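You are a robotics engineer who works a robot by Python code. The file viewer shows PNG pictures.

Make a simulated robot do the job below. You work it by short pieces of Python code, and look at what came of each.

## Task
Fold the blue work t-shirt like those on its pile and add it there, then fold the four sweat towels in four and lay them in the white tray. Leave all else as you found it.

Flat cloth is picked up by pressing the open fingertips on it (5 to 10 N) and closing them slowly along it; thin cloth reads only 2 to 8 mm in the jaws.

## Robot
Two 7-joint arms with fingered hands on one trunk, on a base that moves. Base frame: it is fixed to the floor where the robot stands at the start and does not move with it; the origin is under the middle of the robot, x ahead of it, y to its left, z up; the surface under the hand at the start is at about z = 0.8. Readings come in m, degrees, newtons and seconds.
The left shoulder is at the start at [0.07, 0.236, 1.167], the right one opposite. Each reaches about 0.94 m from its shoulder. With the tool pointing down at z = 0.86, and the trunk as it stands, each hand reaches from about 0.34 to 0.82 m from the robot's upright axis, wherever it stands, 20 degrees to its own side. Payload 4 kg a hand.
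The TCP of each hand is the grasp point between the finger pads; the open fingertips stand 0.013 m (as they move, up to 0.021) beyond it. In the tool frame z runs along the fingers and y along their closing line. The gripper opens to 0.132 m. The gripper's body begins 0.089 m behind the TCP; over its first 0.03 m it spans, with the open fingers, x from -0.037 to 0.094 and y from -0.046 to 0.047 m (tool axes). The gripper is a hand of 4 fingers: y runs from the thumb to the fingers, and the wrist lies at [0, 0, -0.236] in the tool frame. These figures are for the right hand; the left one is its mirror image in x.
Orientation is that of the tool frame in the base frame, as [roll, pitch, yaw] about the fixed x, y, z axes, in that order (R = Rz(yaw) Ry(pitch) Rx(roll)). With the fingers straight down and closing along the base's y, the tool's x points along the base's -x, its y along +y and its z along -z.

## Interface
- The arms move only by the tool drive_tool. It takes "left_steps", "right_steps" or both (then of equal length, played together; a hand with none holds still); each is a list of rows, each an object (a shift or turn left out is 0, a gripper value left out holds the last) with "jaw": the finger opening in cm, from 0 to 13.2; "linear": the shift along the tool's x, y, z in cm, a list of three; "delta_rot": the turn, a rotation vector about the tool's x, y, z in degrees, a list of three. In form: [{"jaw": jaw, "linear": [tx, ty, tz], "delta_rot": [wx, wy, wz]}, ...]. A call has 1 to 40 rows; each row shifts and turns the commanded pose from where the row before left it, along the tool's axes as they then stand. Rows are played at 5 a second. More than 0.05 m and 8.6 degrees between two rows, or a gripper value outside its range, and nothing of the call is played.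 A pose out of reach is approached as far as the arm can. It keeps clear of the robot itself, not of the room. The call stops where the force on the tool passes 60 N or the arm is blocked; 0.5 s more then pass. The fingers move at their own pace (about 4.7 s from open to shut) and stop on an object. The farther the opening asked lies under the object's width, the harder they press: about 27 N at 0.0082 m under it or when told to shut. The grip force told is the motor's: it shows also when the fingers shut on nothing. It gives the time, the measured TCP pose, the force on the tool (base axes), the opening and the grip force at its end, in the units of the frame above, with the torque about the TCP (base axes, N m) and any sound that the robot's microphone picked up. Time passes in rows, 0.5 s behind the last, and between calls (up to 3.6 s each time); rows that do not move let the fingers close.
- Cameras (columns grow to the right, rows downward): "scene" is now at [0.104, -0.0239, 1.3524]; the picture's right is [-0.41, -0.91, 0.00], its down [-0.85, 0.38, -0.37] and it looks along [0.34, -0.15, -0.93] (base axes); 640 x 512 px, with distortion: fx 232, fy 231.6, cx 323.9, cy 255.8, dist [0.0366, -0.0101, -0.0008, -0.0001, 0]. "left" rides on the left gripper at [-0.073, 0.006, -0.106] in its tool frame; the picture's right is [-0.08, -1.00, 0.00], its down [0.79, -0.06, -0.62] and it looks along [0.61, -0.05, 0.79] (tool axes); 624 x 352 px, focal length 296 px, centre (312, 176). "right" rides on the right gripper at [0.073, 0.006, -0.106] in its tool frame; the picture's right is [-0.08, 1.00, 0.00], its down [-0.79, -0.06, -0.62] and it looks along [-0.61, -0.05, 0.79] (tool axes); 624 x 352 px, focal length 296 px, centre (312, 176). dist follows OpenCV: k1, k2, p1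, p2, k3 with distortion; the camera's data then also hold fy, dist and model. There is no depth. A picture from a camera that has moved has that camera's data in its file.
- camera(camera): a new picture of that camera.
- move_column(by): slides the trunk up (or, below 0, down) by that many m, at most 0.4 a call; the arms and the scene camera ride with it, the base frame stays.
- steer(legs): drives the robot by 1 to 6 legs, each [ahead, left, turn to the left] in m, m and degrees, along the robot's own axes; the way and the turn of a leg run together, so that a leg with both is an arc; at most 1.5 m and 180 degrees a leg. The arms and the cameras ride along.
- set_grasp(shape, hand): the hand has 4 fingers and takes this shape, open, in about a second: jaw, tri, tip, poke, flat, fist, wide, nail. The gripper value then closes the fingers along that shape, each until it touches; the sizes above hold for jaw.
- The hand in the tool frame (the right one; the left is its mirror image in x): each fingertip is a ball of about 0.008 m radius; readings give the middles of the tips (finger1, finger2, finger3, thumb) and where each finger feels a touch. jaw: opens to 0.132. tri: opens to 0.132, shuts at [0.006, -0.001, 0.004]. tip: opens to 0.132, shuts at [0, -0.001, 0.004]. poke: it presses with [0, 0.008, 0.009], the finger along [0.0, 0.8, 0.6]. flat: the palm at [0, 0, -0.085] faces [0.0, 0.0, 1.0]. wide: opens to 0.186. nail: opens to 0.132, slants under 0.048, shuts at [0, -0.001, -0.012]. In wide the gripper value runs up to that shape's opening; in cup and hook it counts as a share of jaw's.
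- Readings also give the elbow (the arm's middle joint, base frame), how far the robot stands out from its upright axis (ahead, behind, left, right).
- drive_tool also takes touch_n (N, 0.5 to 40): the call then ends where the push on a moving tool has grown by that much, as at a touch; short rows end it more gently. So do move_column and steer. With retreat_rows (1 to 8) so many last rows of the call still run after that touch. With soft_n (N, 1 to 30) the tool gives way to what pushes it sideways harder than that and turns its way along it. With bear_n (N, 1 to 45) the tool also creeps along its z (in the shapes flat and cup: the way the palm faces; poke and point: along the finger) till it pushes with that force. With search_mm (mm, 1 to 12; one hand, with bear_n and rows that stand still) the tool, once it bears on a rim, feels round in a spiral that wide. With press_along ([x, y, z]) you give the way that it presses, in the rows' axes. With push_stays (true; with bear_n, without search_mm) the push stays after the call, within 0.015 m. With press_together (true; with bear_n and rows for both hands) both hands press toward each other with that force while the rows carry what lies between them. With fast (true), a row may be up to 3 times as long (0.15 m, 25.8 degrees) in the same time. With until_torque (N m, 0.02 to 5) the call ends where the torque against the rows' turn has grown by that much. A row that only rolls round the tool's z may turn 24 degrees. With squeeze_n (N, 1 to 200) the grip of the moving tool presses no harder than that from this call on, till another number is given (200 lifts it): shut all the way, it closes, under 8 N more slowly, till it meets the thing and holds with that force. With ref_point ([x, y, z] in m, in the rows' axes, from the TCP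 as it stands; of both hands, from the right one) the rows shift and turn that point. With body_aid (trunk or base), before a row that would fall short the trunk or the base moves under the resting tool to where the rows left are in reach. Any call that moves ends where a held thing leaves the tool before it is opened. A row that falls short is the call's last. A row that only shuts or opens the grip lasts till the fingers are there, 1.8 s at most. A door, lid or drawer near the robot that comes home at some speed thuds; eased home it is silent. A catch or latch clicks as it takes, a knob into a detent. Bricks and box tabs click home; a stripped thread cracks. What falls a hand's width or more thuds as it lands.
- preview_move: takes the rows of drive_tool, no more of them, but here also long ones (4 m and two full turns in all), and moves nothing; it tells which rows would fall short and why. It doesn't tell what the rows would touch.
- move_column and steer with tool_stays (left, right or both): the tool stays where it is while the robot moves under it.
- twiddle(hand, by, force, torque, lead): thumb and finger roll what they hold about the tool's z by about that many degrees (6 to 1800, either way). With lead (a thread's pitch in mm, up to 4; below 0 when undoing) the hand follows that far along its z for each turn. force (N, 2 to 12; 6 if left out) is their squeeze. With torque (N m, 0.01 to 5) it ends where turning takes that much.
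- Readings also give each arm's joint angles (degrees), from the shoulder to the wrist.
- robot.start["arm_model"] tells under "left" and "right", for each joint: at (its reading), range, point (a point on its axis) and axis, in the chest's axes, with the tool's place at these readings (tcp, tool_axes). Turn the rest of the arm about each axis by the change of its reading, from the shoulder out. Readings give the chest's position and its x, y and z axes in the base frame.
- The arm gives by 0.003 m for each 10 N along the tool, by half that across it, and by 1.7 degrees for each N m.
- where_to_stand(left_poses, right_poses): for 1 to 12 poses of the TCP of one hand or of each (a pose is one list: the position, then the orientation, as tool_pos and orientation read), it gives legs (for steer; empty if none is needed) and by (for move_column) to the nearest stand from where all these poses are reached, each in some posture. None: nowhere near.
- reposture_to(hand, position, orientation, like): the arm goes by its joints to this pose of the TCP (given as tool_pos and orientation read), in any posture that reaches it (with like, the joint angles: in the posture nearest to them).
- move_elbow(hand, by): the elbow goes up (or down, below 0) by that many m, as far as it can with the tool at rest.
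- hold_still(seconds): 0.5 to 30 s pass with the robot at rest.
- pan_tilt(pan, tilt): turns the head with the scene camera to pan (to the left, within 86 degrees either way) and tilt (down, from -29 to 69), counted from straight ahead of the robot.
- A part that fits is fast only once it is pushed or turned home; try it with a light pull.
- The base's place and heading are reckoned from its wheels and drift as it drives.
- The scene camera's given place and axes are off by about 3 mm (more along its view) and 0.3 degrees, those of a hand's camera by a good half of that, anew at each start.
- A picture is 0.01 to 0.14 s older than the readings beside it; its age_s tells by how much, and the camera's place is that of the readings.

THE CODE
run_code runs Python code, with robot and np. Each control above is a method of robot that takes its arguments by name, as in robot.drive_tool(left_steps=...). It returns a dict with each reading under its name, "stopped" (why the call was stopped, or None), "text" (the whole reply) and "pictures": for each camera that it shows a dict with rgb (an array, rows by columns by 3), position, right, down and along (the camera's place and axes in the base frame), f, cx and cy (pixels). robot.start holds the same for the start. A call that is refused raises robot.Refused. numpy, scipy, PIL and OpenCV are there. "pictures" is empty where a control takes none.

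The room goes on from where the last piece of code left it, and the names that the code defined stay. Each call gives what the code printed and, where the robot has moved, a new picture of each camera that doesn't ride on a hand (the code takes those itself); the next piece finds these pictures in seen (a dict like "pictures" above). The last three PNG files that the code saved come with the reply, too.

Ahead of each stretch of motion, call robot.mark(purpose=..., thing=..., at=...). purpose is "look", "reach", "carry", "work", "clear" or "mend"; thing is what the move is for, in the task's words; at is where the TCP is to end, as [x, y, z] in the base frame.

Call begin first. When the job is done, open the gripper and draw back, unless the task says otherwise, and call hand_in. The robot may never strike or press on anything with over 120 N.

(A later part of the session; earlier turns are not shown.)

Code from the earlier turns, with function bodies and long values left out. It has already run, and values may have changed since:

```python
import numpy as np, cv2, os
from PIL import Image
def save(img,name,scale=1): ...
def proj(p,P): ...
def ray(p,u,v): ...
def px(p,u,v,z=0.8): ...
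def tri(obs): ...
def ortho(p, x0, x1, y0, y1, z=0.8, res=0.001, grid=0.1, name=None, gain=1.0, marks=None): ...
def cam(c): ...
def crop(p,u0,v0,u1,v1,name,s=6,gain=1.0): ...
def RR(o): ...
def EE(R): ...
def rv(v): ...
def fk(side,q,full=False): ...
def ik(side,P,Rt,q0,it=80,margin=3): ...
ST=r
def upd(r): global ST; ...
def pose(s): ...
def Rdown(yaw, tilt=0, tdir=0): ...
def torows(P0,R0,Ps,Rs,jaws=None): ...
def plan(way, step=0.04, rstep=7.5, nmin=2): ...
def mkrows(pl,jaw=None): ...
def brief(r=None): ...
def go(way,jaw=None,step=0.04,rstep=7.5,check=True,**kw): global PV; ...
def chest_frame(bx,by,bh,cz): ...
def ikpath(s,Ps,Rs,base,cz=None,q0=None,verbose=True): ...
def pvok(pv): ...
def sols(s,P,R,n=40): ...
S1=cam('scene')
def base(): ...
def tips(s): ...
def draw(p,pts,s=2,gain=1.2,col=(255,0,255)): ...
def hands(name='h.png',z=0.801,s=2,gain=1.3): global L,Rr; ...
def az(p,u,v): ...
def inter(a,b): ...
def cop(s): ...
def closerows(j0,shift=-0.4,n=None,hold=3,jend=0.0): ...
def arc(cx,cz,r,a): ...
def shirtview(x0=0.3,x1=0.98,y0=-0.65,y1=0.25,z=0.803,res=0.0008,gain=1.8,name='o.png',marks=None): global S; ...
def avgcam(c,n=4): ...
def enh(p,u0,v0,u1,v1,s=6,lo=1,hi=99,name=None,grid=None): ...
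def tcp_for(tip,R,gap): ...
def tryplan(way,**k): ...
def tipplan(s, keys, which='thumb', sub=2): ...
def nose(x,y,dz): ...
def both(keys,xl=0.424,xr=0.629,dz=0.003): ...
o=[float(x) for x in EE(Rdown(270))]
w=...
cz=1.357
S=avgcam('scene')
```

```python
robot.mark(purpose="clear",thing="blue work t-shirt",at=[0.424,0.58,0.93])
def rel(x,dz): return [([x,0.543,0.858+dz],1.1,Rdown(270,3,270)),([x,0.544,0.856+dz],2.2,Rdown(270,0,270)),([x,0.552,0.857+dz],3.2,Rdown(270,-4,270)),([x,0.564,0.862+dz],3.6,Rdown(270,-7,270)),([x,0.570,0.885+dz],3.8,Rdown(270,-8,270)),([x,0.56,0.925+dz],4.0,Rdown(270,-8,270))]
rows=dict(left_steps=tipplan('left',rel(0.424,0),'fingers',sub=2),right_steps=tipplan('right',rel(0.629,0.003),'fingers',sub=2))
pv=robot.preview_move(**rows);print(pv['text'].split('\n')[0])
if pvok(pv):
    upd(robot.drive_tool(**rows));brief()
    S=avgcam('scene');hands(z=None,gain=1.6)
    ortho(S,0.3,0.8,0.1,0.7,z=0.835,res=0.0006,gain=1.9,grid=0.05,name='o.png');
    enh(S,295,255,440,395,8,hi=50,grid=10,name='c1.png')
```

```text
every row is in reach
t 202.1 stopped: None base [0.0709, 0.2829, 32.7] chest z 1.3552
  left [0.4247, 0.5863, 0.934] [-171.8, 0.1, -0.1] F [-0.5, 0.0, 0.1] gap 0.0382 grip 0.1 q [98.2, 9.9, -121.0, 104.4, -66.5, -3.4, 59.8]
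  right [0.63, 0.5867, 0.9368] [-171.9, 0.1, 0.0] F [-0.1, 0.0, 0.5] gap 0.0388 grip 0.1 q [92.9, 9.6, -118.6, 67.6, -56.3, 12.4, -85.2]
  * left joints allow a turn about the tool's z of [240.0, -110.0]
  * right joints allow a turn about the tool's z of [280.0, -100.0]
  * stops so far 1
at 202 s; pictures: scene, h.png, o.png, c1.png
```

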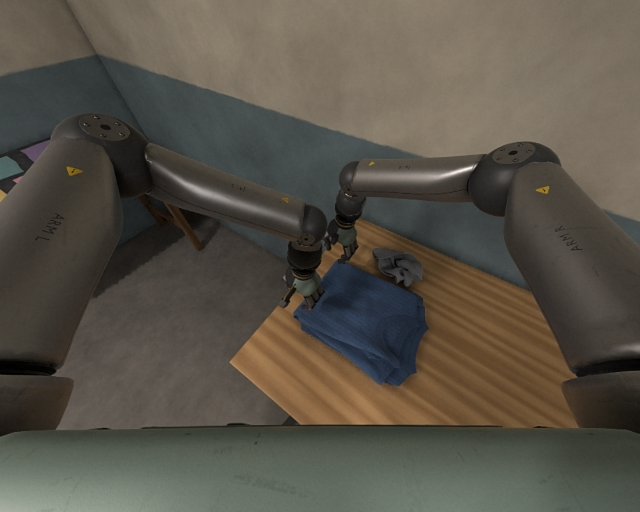

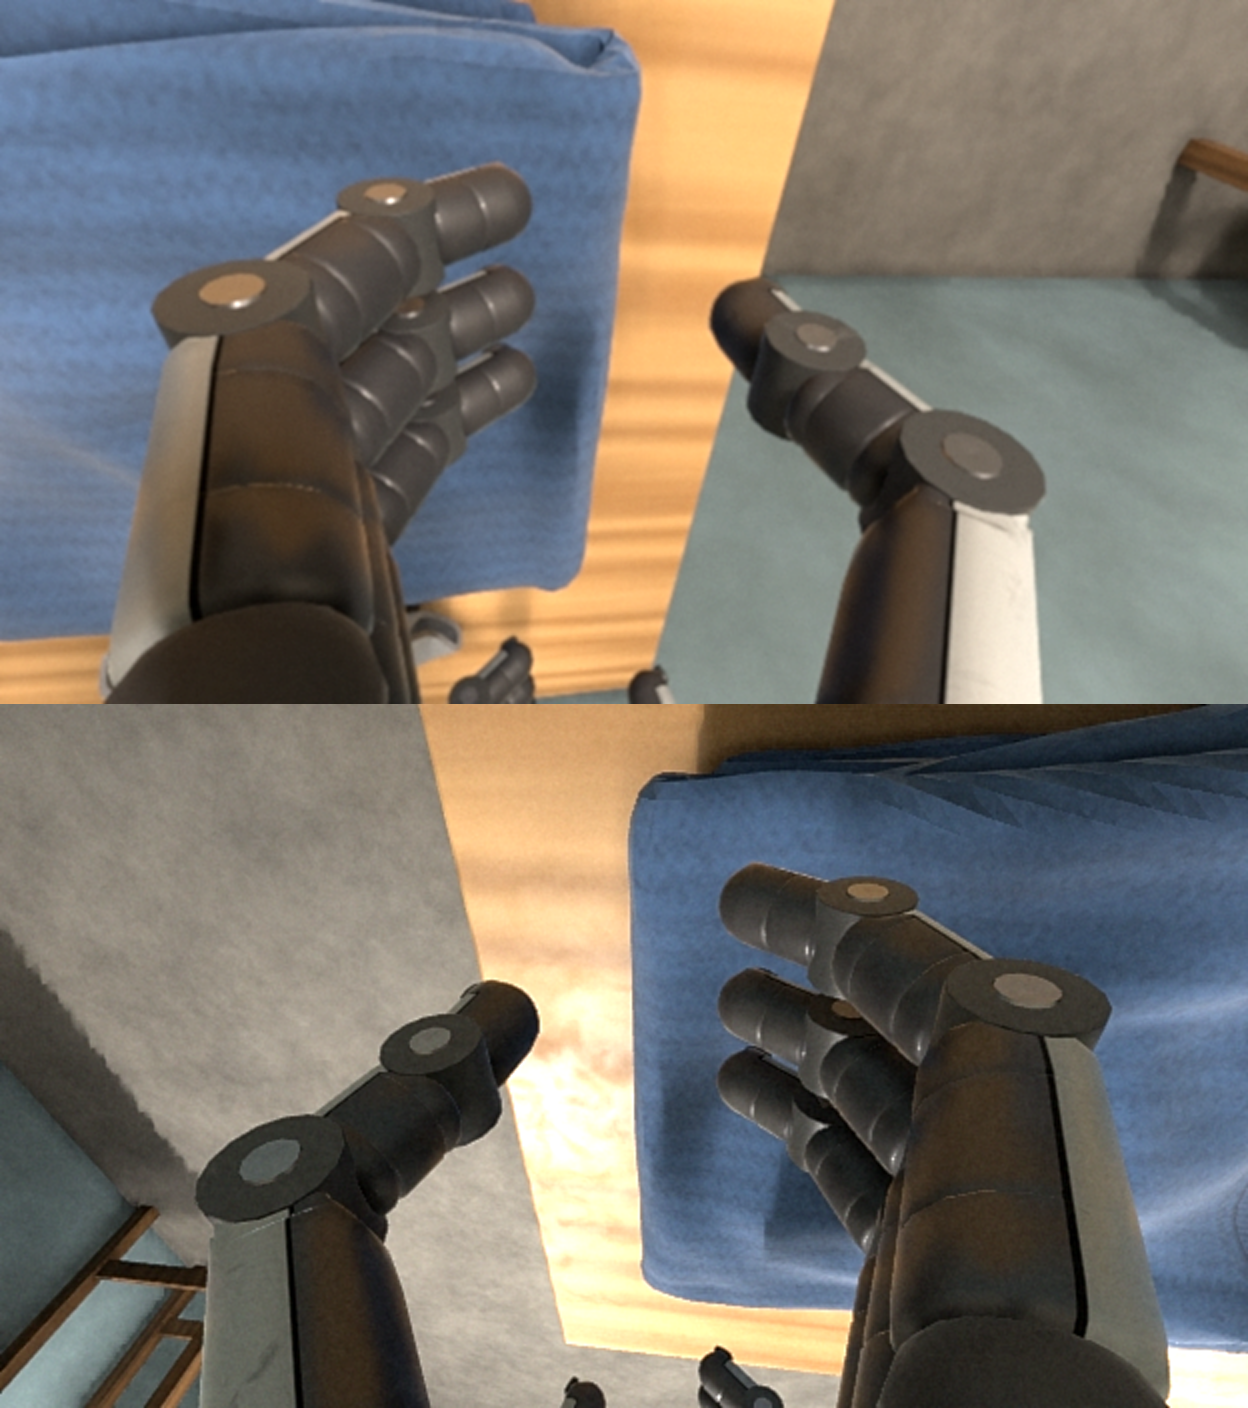

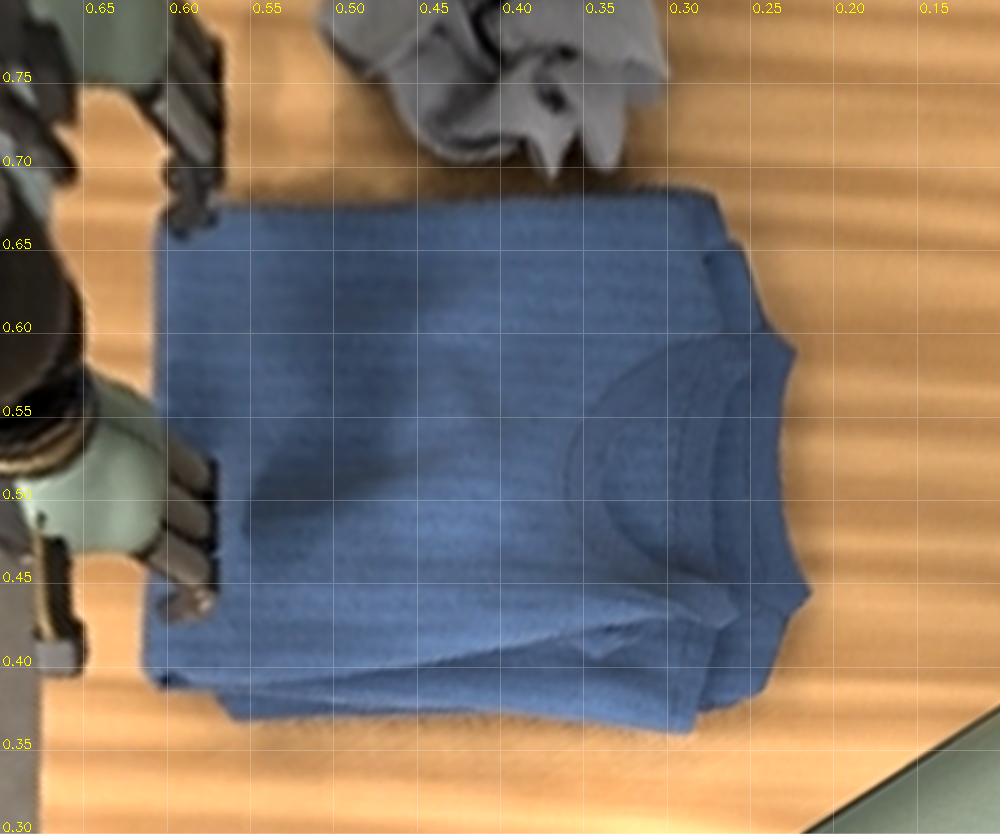

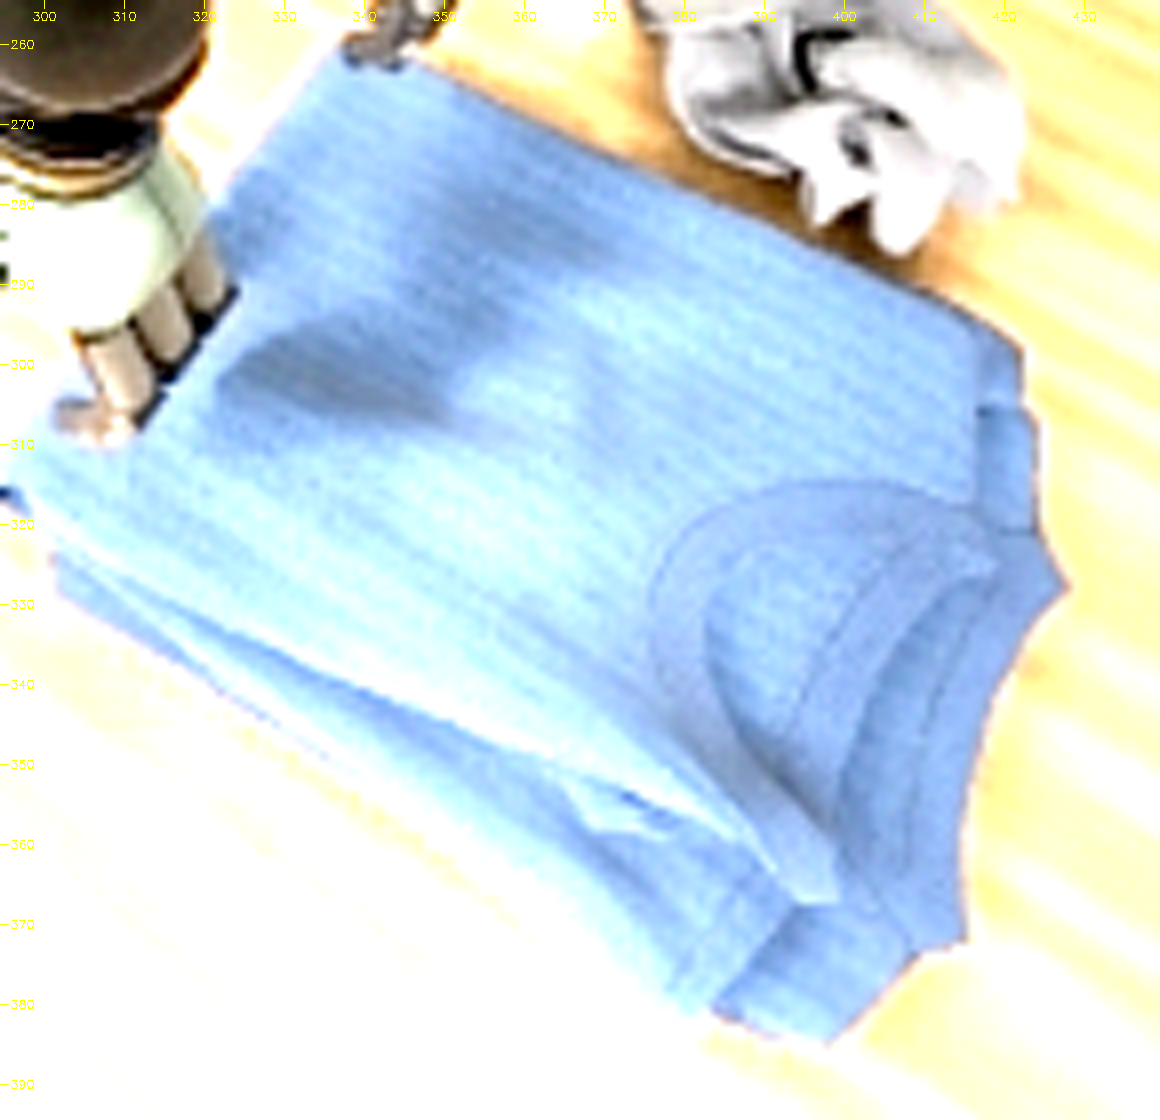

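```python
robot.mark(purpose="look",thing="blue work t-shirt",at=[0.39,0.385,0.935])
go({'left':[([0.39,0.385,0.935],Rdown(262))],'right':[([0.66,0.45,0.97],Rdown(262))]});brief()
L=avgcam('left');Rr=avgcam('right');S=avgcam('scene')
enh(L,0,0,624,352,2,hi=80,grid=40,name='c1.png');enh(Rr,0,0,624,352,2,hi=80,grid=40,name='c2.png')
```

```text
t 204.1 stopped: None base [0.0709, 0.2829, 32.7] chest z 1.3549
  left [0.3902, 0.3852, 0.9354] [179.9, 0.1, -7.8] F [-0.4, 0.0, 0.1] gap 0.0382 grip 0.0 q [92.8, -8.0, -112.2, 107.3, -67.5, -3.9, 73.5]
  right [0.6593, 0.4497, 0.9701] [180.0, 0.1, -8.0] F [0.0, 0.1, -0.2] gap 0.0388 grip 0.1 q [99.4, 25.6, -119.4, 84.3, -65.5, 10.9, -80.5]
  * left joints allow a turn about the tool's z of [190.0, -100.0]
  * right joints allow a turn about the tool's z of [260.0, -100.0]
  * stops so far 1
at 204 s; pictures: scene, c1.png, c2.png
```

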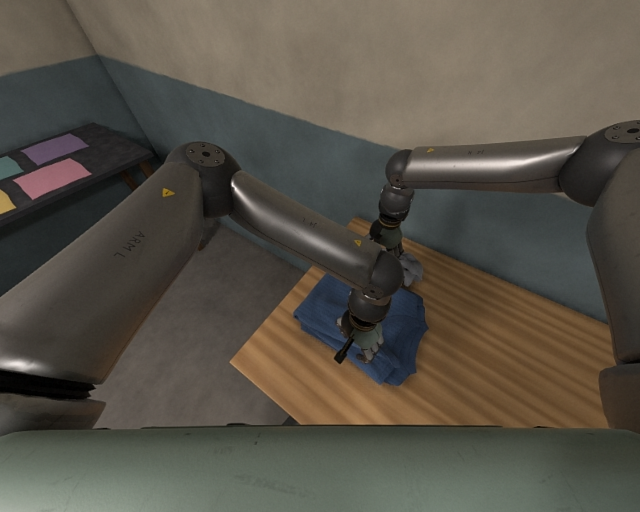

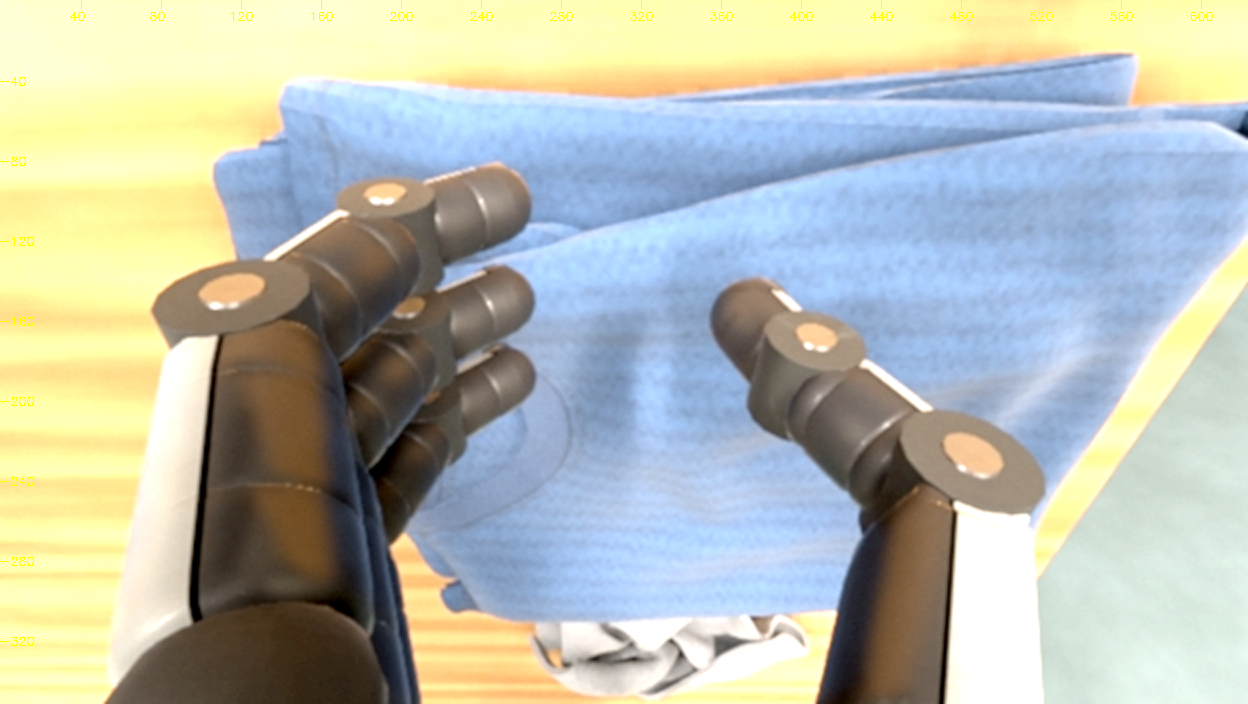

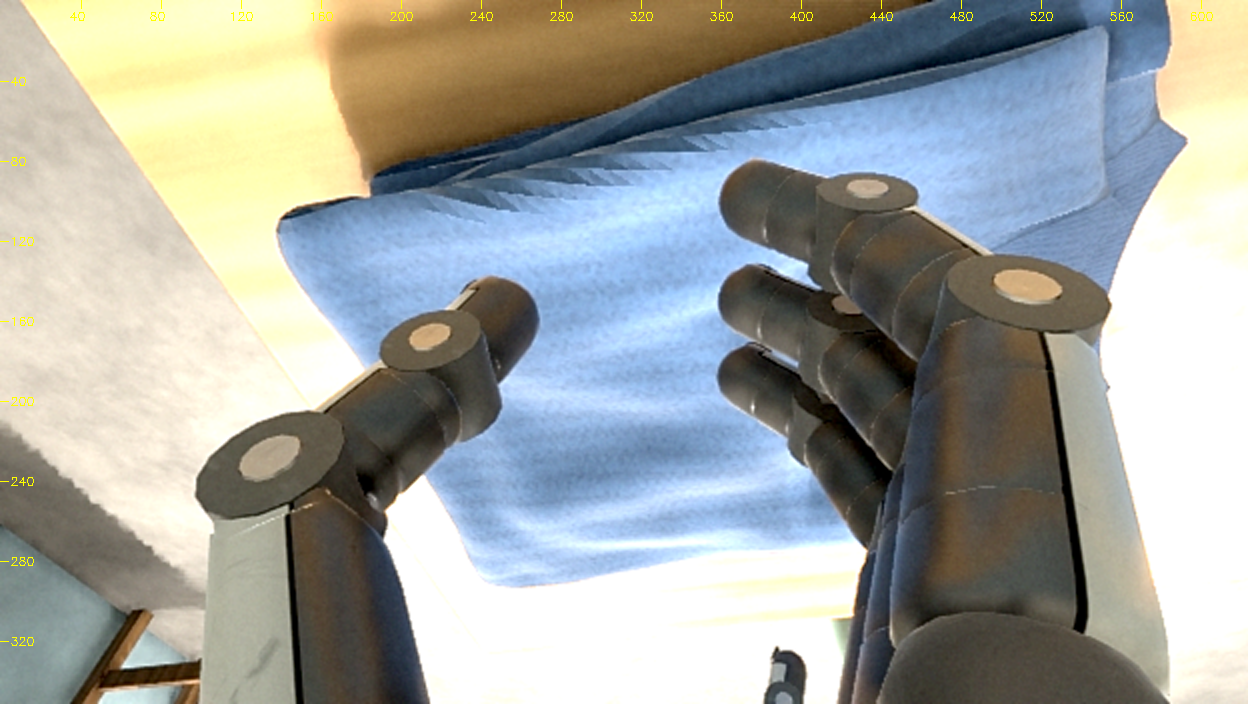

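```python
enh(S,285,250,440,395,8,hi=50,grid=10,name='c1.png')
for n,o in dict(hem_near=[(L,142,39),(S,380,381)],sh_far=[(Rr,551,13),(S,416.5,297)],hem_far=[(Rr,583,20),(S,422,299)],fold_far=[(Rr,139,110),(S,337,259)],fold_near=[(L,622,62),(S,294,314)],pile_fold_near=[(L,567,28),(S,301.5,328)],pile_sh_near=[(L,107,80),(S,398,385)],pile_collar_far=[(Rr,593,70),(S,428,328)],neck=[(L,284,213),(S,375.5,333)]).items():
    X,e=tri(o);print(n,np.round(X,3),e)
```

```text
hem_near [0.357 0.292 0.865] [array([1.1, 7.4]), array([-0.8,  1.3])]
sh_far [0.661 0.29  0.857] [array([-3.4,  1.8]), array([ 0.6, -0.1])]
hem_far [0.656 0.274 0.867] [array([-1.3,  0.6]), array([ 0.2, -0. ])]
fold_far [0.656 0.597 0.852] [array([-2.7,  0.3]), array([0.3, 0.4])]
fold_near [0.401 0.615 0.815] [array([-0.9,  2. ]), array([-0.3,  0.3])]
pile_fold_near [0.375 0.565 0.813] [array([-0.6,  2.7]), array([-0.3,  0.5])]
pile_sh_near [0.384 0.244 0.84 ] [array([0.7, 1.9]), array([-0.1,  0.5])]
pile_collar_far [0.596 0.22  0.823] [array([-2.2,  0.8]), array([ 0.5, -0. ])]
neck [0.46  0.358 0.896] [array([-5.2, -1.6]), array([-0.9, -1.1])]
at 204 s; pictures: c1.png
```

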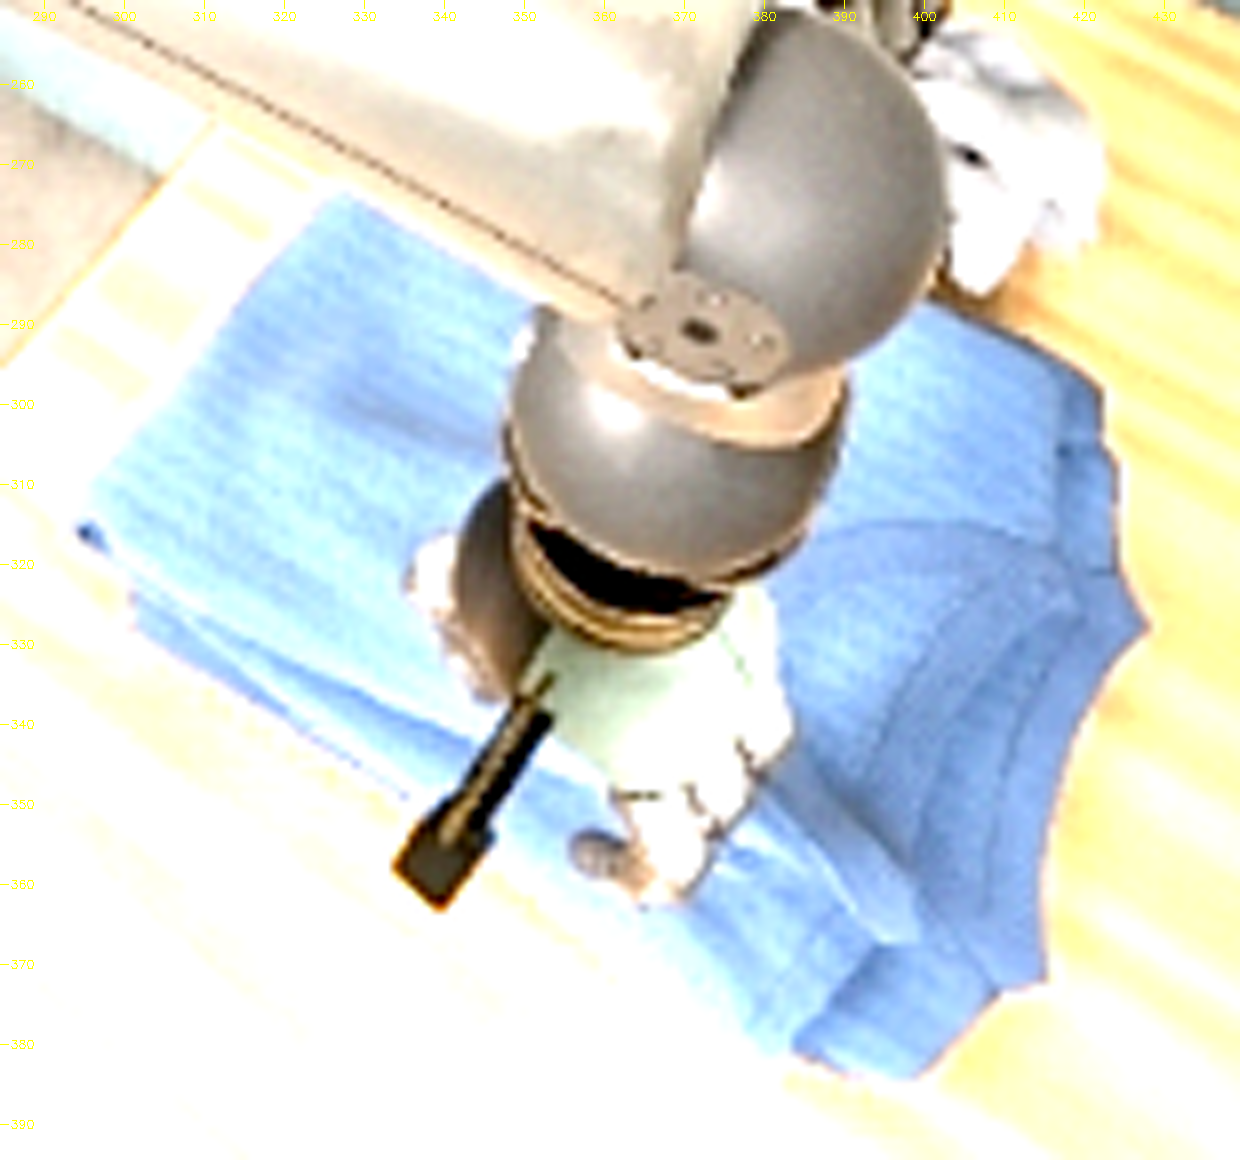

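```python
print('table corner',px(S,230,362,0.8))
def drive(x,y,h,**k):
    bx,by,bh=base();dh=h-bh;a=np.radians(bh+dh/2);d=np.array([x-bx,y-by])
    v=np.array([np.cos(a)*d[0]+np.sin(a)*d[1],-np.sin(a)*d[0]+np.cos(a)*d[1]])
    if abs(dh)>1: v*=np.radians(dh/2)/np.sin(np.radians(dh/2))
    return upd(robot.steer(legs=[[float(v[0]),float(v[1]),float(dh)]],**k))
robot.mark(purpose="reach",thing="grey sweat towel",at=[0.79,0.50,0.96])
drive(0.135,0.27,0.0);brief()
tryplan({'left':[([0.60,0.38,1.0],Rdown(205)),([0.78,0.50,0.97],Rdown(180))],'right':[([0.62,0.03,1.0],Rdown(205)),([0.58,0.0,1.02],Rdown(180))]})
```

```text
table corner [0.18001898 0.69010729 0.8       ]
t 206.2 stopped: None base [0.1376, 0.2727, 0.6] chest z 1.355
  left [0.4604, 0.1872, 0.9356] [-180.0, 0.1, -40.1] F [-0.3, 0.2, 0.2] gap 0.0382 grip 0.0 q [92.8, -8.0, -112.2, 107.4, -67.6, -3.9, 73.5]
  right [0.7223, 0.0981, 0.9704] [-179.9, 0.1, -40.2] F [-0.3, -0.2, 0.1] gap 0.039 grip 0.0 q [99.3, 25.6, -119.4, 84.3, -65.5, 10.8, -80.4]
  * stops so far 1
13 every row is in reach
at 206 s; pictures: scene
```

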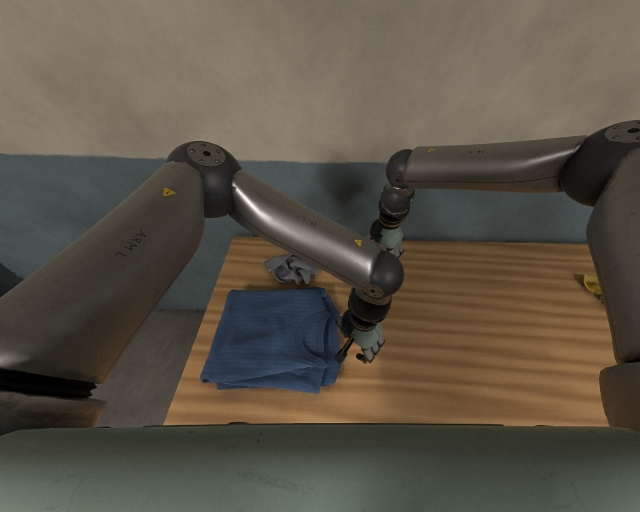

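```python
go({'left':[([0.60,0.38,1.0],Rdown(205)),([0.79,0.50,0.96],Rdown(180))],'right':[([0.66,0.04,1.0],Rdown(205)),([0.60,-0.02,1.03],Rdown(180))]},jaw={'left':8.0,'right':6.0});brief()
L=avgcam('left');S=avgcam('scene')
save(draw(L,[],2,1.3),'l.png')
ortho(S,0.3,0.98,0.1,0.72,z=0.845,res=0.0007,gain=1.7,grid=0.05,name='o.png');
```

```text
t 209.5 stopped: None base [0.1377, 0.2727, 0.6] chest z 1.3533
  left [0.7913, 0.4998, 0.9604] [-180.0, 0.1, -90.0] F [-0.3, 0.1, -0.2] gap 0.0796 grip 0.0 q [97.7, 19.8, -126.3, 62.6, -62.5, 21.3, -44.7]
  right [0.6007, -0.0196, 1.0303] [-179.9, 0.0, -89.9] F [-0.2, 0.3, -0.3] gap 0.0586 grip 0.1 q [110.6, 54.9, -118.7, 116.8, -74.4, 5.1, -29.9]
  * left joints allow a turn about the tool's z of [140.0, -230.0]
  * right joints allow a turn about the tool's z of [200.0, -140.0]
  * stops so far 1
at 209 s; pictures: scene, l.png, o.png
```

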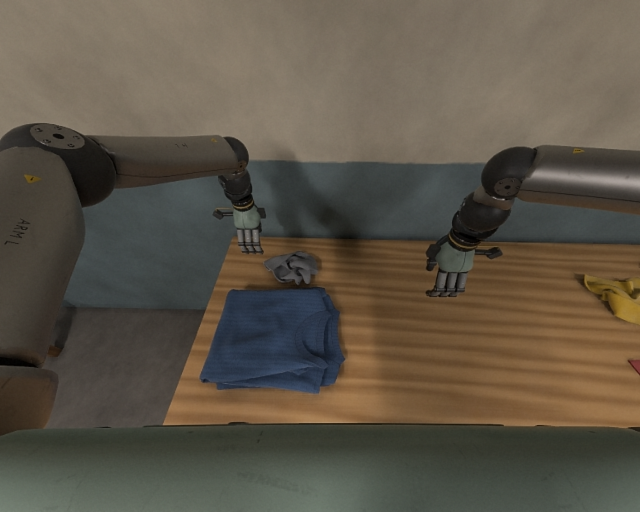

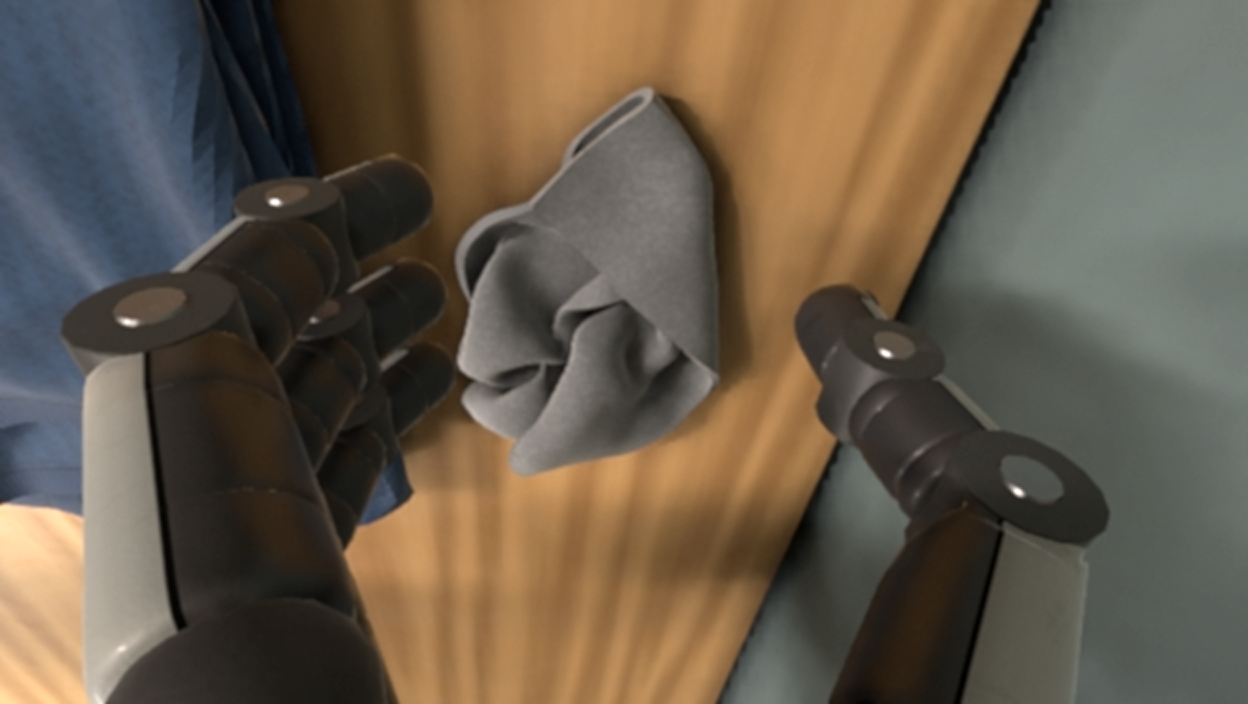

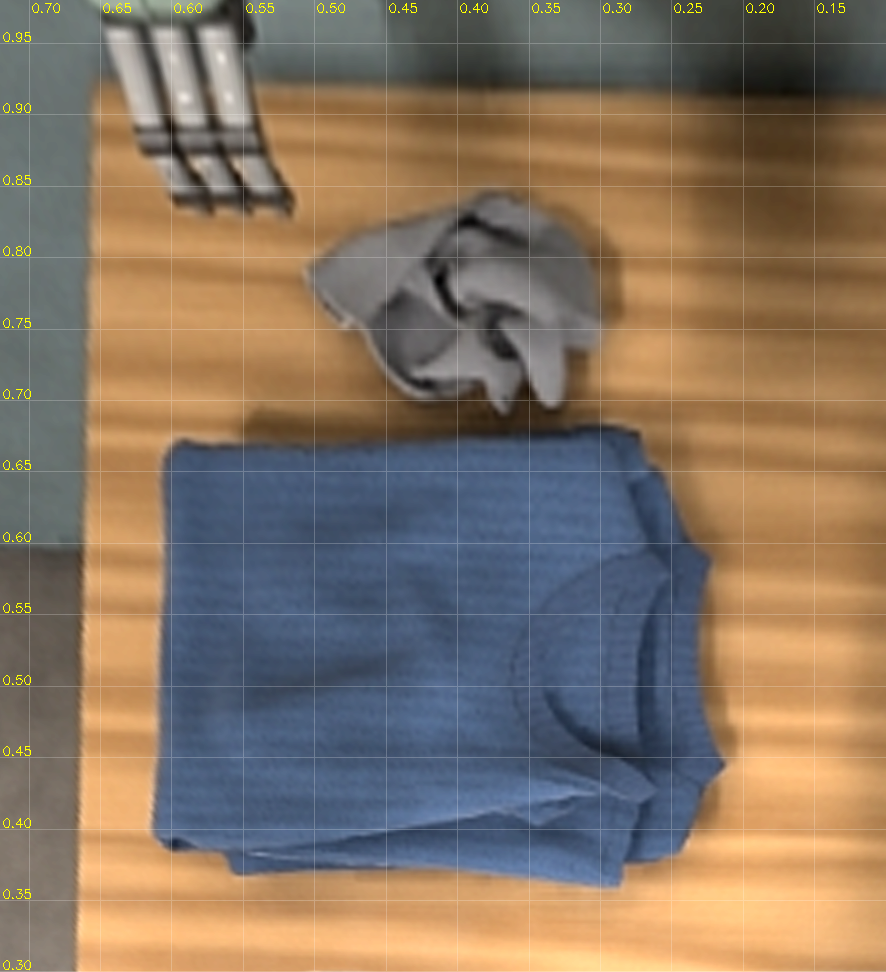

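```python
def crop2(p,u0,v0,u1,v1,s=6,gain=1.3,grid=10,name=None,gamma=0.85,marks=()):
    im=np.clip(p['rgb'][v0:v1,u0:u1]/255.*gain,0,1)**gamma*255
    im=cv2.resize(im.astype(np.uint8),None,fx=s,fy=s,interpolation=cv2.INTER_CUBIC)
    for u in range((u0//grid+1)*grid,u1,grid):
        x=int((u-u0+.5)*s);cv2.line(im,(x,0),(x,8),(0,255,255),1);cv2.putText(im,str(u),(x-12,20),0,0.4,(0,255,255),1)
    for v in range((v0//grid+1)*grid,v1,grid):
        y=int((v-v0+.5)*s);cv2.line(im,(0,y),(8,y),(0,255,255),1);cv2.putText(im,str(v),(10,y+4),0,0.4,(0,255,255),1)
    for P in marks:
        uv=proj(p,P)
        if np.isfinite(uv).all(): cv2.drawMarker(im,(int((uv[0]-u0+.5)*s),int((uv[1]-v0+.5)*s)),(255,0,255),cv2.MARKER_CROSS,12,1)
    if name: Image.fromarray(im).save(name)
    return im
def side(*ims,name='c1.png'):
    H=max(i.shape[0] for i in ims);out=np.hstack([np.pad(i,((0,H-i.shape[0]),(0,4),(0,0))) for i in ims]);Image.fromarray(out).save(name)
side(crop2(L,215,35,375,250,5,1.5,20),crop2(S,258,243,326,292,12,1.8,10))
```

```text
at 209 s; pictures: c1.png
```

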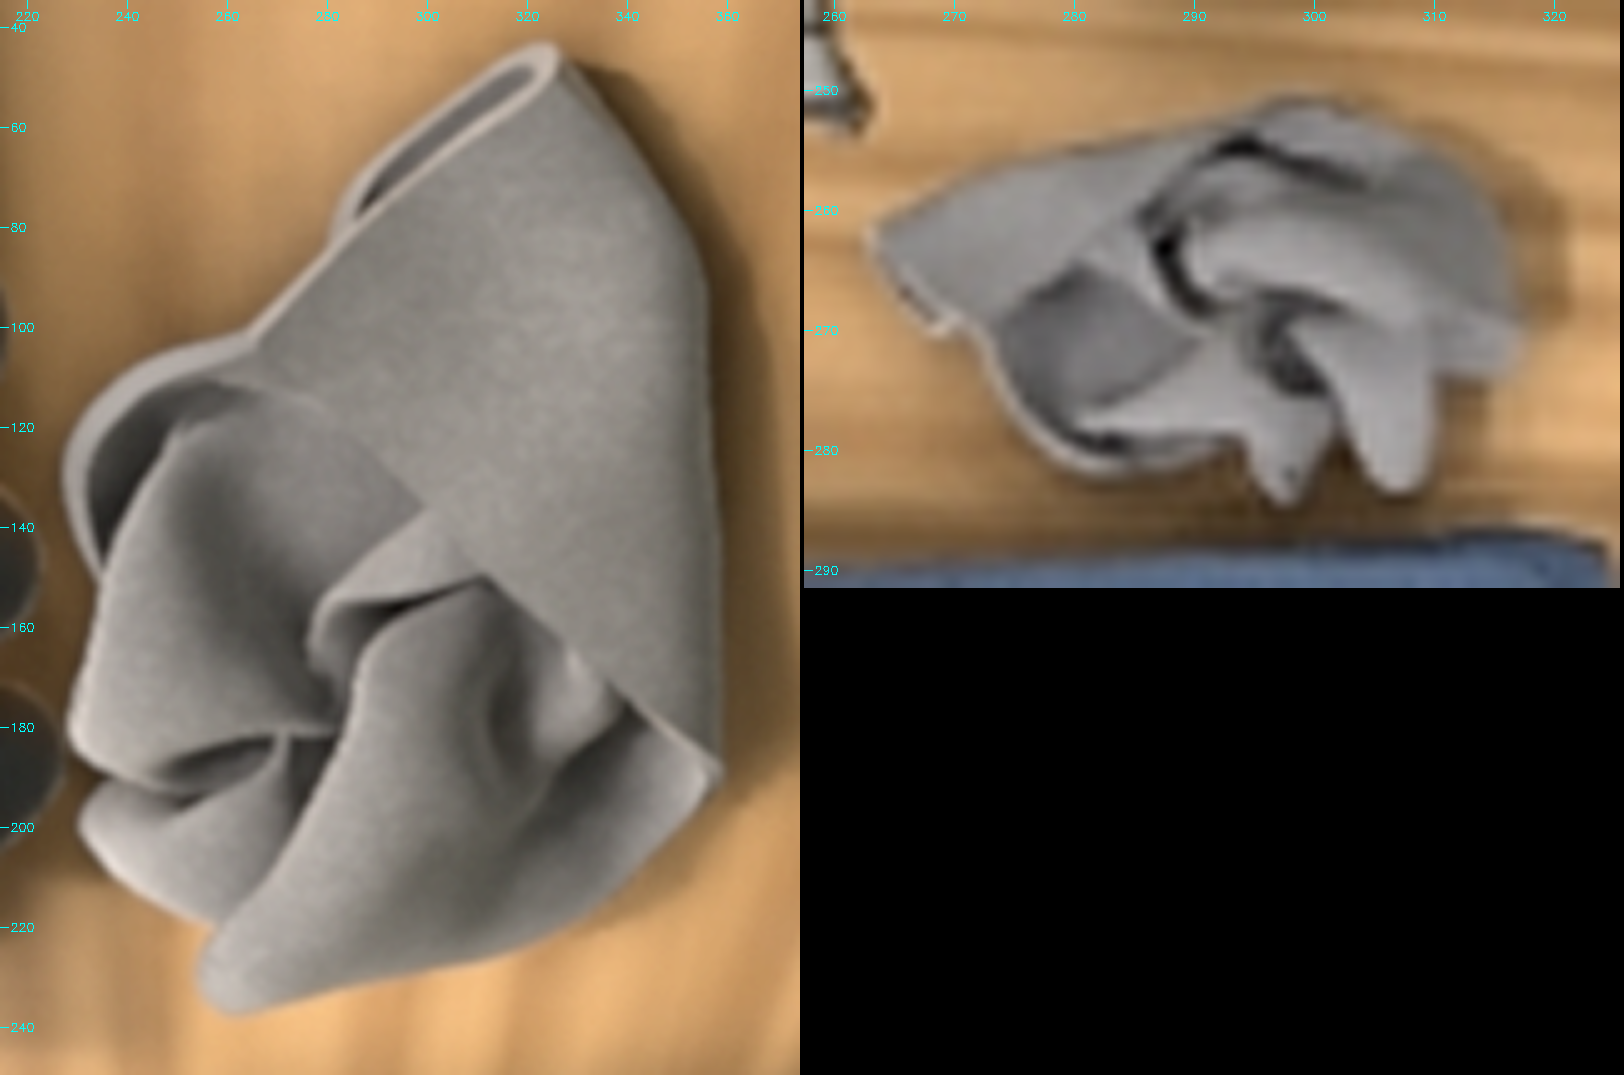

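```python
for n,o in dict(corner=[(L,264,101),(S,273,270)],foldtip=[(L,325,45),(S,263,262)],far=[(L,357,188),(S,296,251.5)],lowedge=[(L,284,75),(S,268.5,270)],wall=[(L,228,130),(S,281,281)],e2=[(L,299,136),(S,282,263)],p1=[(L,230,182),(S,297,284)],p2=[(L,231,200),(S,307,283)],p3=[(L,258,235),(S,316,272)]).items():
    X,e=tri(o);print(n,np.round(X,3),e)
```

```text
corner [0.756 0.467 0.837] [array([1.8, 2.4]), array([-0.5,  0.4])]
foldtip [0.801 0.513 0.828] [array([0.7, 1.2]), array([-0.2,  0.2])]
far [0.845 0.386 0.841] [array([-0.1, -0.1]), array([ 0., -0.])]
lowedge [0.769 0.487 0.821] [array([-0.4, -0.6]), array([ 0.1, -0.1])]
wall [0.718 0.432 0.824] [array([-0.4, -0.5]), array([ 0.1, -0.1])]
e2 [0.787 0.437 0.839] [array([2.2, 2.6]), array([-0.5,  0.6])]
p1 [0.711 0.371 0.82 ] [array([-2.8, -3.1]), array([ 0.8, -0.9])]
p2 [0.712 0.337 0.818] [array([0.5, 0.6]), array([-0.2,  0.2])]
p3 [0.746 0.305 0.84 ] [array([1.1, 1.2]), array([-0.3,  0.5])]
at 209 s; pictures: none, as the robot has not moved
```

```python
robot.mark(purpose="reach",thing="grey sweat towel",at=[0.783,0.459,0.84])
Rg=Rdown(227,20,47)
go({'left':[(tcp_for([0.766,0.445,0.90],Rdown(215,14,47),3.2),Rdown(215,14,47)),(tcp_for([0.764,0.439,0.862],Rg,3.2),Rg)]},jaw=3.2,step=0.015,rstep=6);brief()
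L=avgcam('left');S=avgcam('scene')
save(draw(L,[[0.757,0.468,0.837],[0.764,0.439,0.826],[0.795,0.472,0.836]],2,1.4),'l.png')
```

```text
t 212.4 stopped: None base [0.1377, 0.2727, 0.6] chest z 1.3532
  left [0.7774, 0.4552, 0.8742] [-159.9, 0.0, -42.8] F [0.0, 0.1, 0.0] gap 0.032 grip 0.1 q [85.1, 13.9, -118.6, 68.5, -65.4, -13.5, 14.5]
  right [0.6008, -0.0199, 1.0298] [-179.9, 0.0, -89.9] F [0.1, 0.1, -0.4] gap 0.0586 grip 0.0 q [110.6, 54.8, -118.7, 116.8, -74.4, 5.1, -30.0]
  * left joints allow a turn about the tool's z of [200.0, -180.0]
  * stops so far 1
at 212 s; pictures: scene, l.png
```

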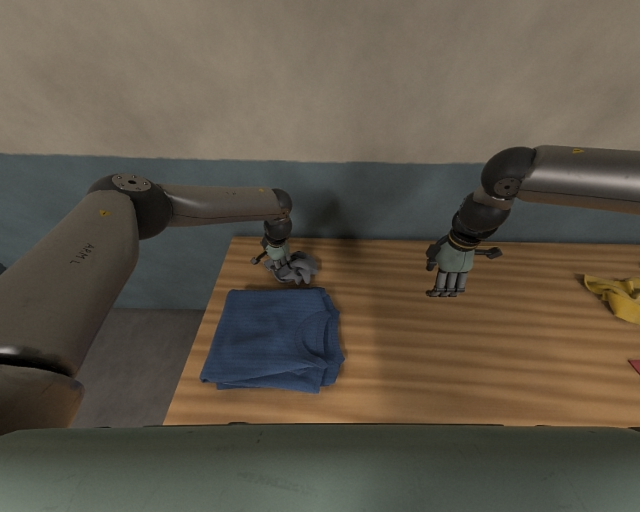

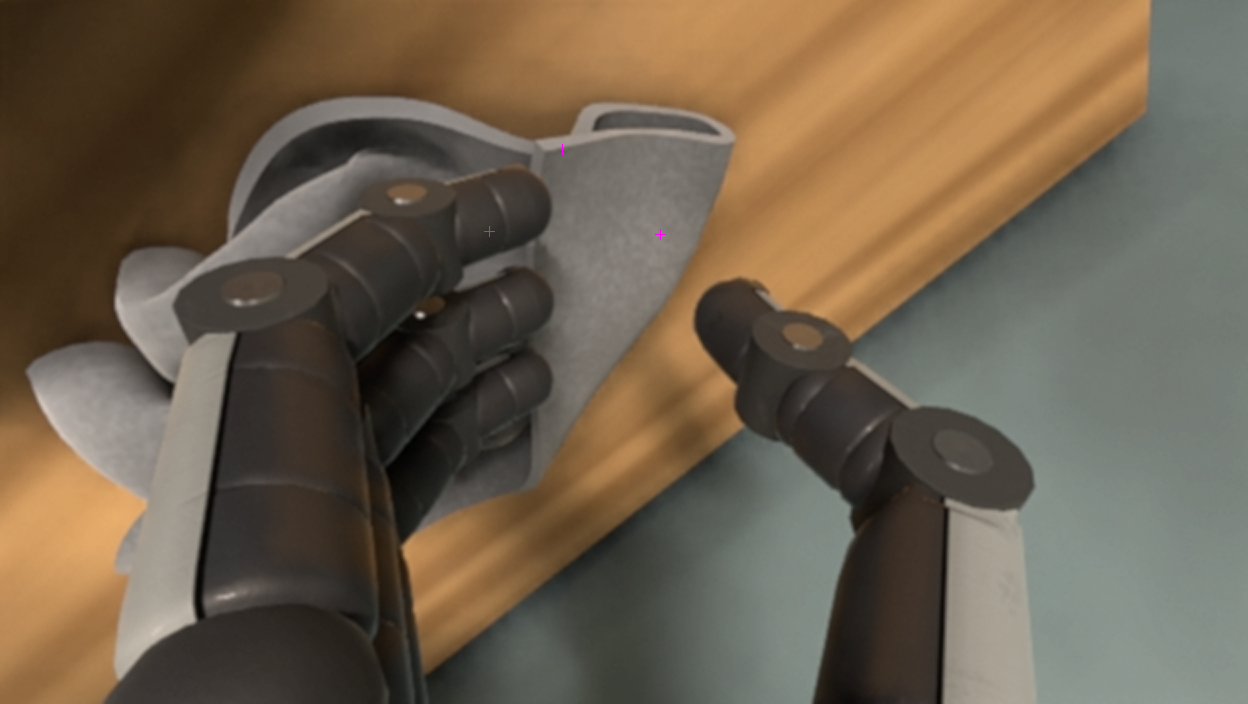

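```python
C,e=tri([(L,535/2,142/2),(S,273,270)]);print(C,e)
F,e=tri([(L,533/2,488/2),(S,296,251.5)]);print(F,e)
print(tri([(L,735/2,135/2),(S,263,262)]))
d=(F-C)/np.linalg.norm(F-C);n=np.array([-d[1],d[0],0]);n/=np.linalg.norm(n)
E=C+d*0.024;print(E,n)
```

```text
[0.74961864 0.46391695 0.84601668] [array([0.8, 5.4]), array([-0.4,  0.5])]
[0.83736632 0.38388029 0.84398854] [array([4.7, 3.4]), array([0.2, 1. ])]
(array([0.74750147, 0.48898299, 0.89854069]), [array([2. , 6.9]), array([-0.2,  0.5])])
[0.76734784 0.44774575 0.8456069 ] [0.67389831 0.73882412 0.        ]
at 212 s; pictures: none, as the robot has not moved
```

```python
def camat(p,side,P,R):
    P0,R0=pose(side);q=dict(p);M=R@R0.T
    q['position']=np.array(P)+M@(p['position']-P0)
    for k in ('right','down','along'): q[k]=M@p[k]
    return q
Lp=camat(L,'left',[0.7913,0.4998,0.9604],RR([-180,0.1,-90]))
C,e=tri([(L,537/2,143/2),(Lp,264.5,102)]);print(C,e)
F,e=tri([(L,533/2,488/2),(Lp,357,188)]);print(F,e)
print(tri([(L,735/2,135/2),(Lp,326,45)]))
d=(F-C)/np.linalg.norm(F-C);n=np.array([-d[1],d[0],0]);n/=np.linalg.norm(n)
E=C+d*0.024;print(E,n)
```

```text
[0.75375288 0.46503244 0.83139365] [array([ 0.2, -1.6]), array([0.5, 0.7])]
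[0.84796935 0.3746572  0.82820921] [array([ 0.3, -1.1]), array([0.1, 0.7])]
(array([0.80209975, 0.50894251, 0.81350573]), [array([ 0.6, -2.7]), array([1. , 1.7])])
[0.77106769 0.44842356 0.83080842] [0.6922425  0.72166497 0.        ]
at 212 s; pictures: none, as the robot has not moved
```

```python
yw=226
p0=E-n*0.016
keys=[([p0[0],p0[1],0.84],3.2,Rdown(yw,20,46)),([p0[0],p0[1],0.8195],3.2,Rdown(yw,22,46)),([*(E-n*0.006)[:2],0.819],2.1,Rdown(yw,25,46)),([*(E+n*0.002)[:2],0.822],1.0,Rdown(yw,25,46)),([*(E+n*0.004)[:2],0.826],0.0,Rdown(yw,22,46))]
rows=tipplan('left',keys,'fingers',sub=3)+[{'jaw':0.0}]*2
pv=robot.preview_move(left_steps=rows);print(pv['text'].split('\n')[0])
upd(robot.drive_tool(left_steps=rows,squeeze_n=10));brief()
a=draw(cam('left'),[],2,1.4)
robot.mark(purpose="carry",thing="grey sweat towel",at=[0.78,0.45,0.93])
P,R=pose('left')
go({'left':[(P+[0,0,0.04],None),([0.78,0.45,0.93],Rdown(215,12,46))]},step=0.02);brief()
L=cam('left');save(np.vstack([a,draw(L,[],2,1.4)]),'l.png')
S=cam('scene');crop2(S,230,200,340,300,8,1.8,10,name='c1.png');
```

```text
every row is in reach
t 217.3 stopped: None base [0.1377, 0.2727, 0.6] chest z 1.3562
  left [0.7774, 0.4544, 0.834] [-158.4, 0.0, -44.2] F [0.0, 0.2, 0.2] gap 0.0 grip 6.6 q [80.9, 11.3, -121.6, 63.8, -60.5, -15.4, 12.6]
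  right [0.6008, -0.0199, 1.0299] [-179.9, 0.0, -89.9] F [-0.2, 0.0, -0.1] gap 0.0586 grip 0.0 q [110.3, 54.8, -118.8, 116.7, -74.1, 4.8, -30.0]
  * left_mean force [-0.06, 0.24, 0.1]
  * right_mean force [-0.01, -0.11, -0.03]
  * left joints allow a turn about the tool's z of [200.0, -360.0]
  * stops so far 1
t 219.4 stopped: None base [0.1377, 0.2727, 0.6] chest z 1.3562
  left [0.78, 0.4501, 0.9298] [-168.0, 2.3, -55.0] F [0.0, 0.2, 0.1] gap 0.0 grip 3.0 q [91.2, 17.0, -116.6, 70.3, -67.5, -2.5, -0.6]
  right [0.6008, -0.0199, 1.0299] [-179.9, 0.0, -89.9] F [0.1, 0.0, 0.0] gap 0.0586 grip 0.0 q [110.3, 54.8, -118.8, 116.7, -74.1, 4.8, -30.0]
  * left joints allow a turn about the tool's z of [190.0, -180.0]
  * stops so far 1
at 220 s; pictures: scene, l.png, c1.png
```

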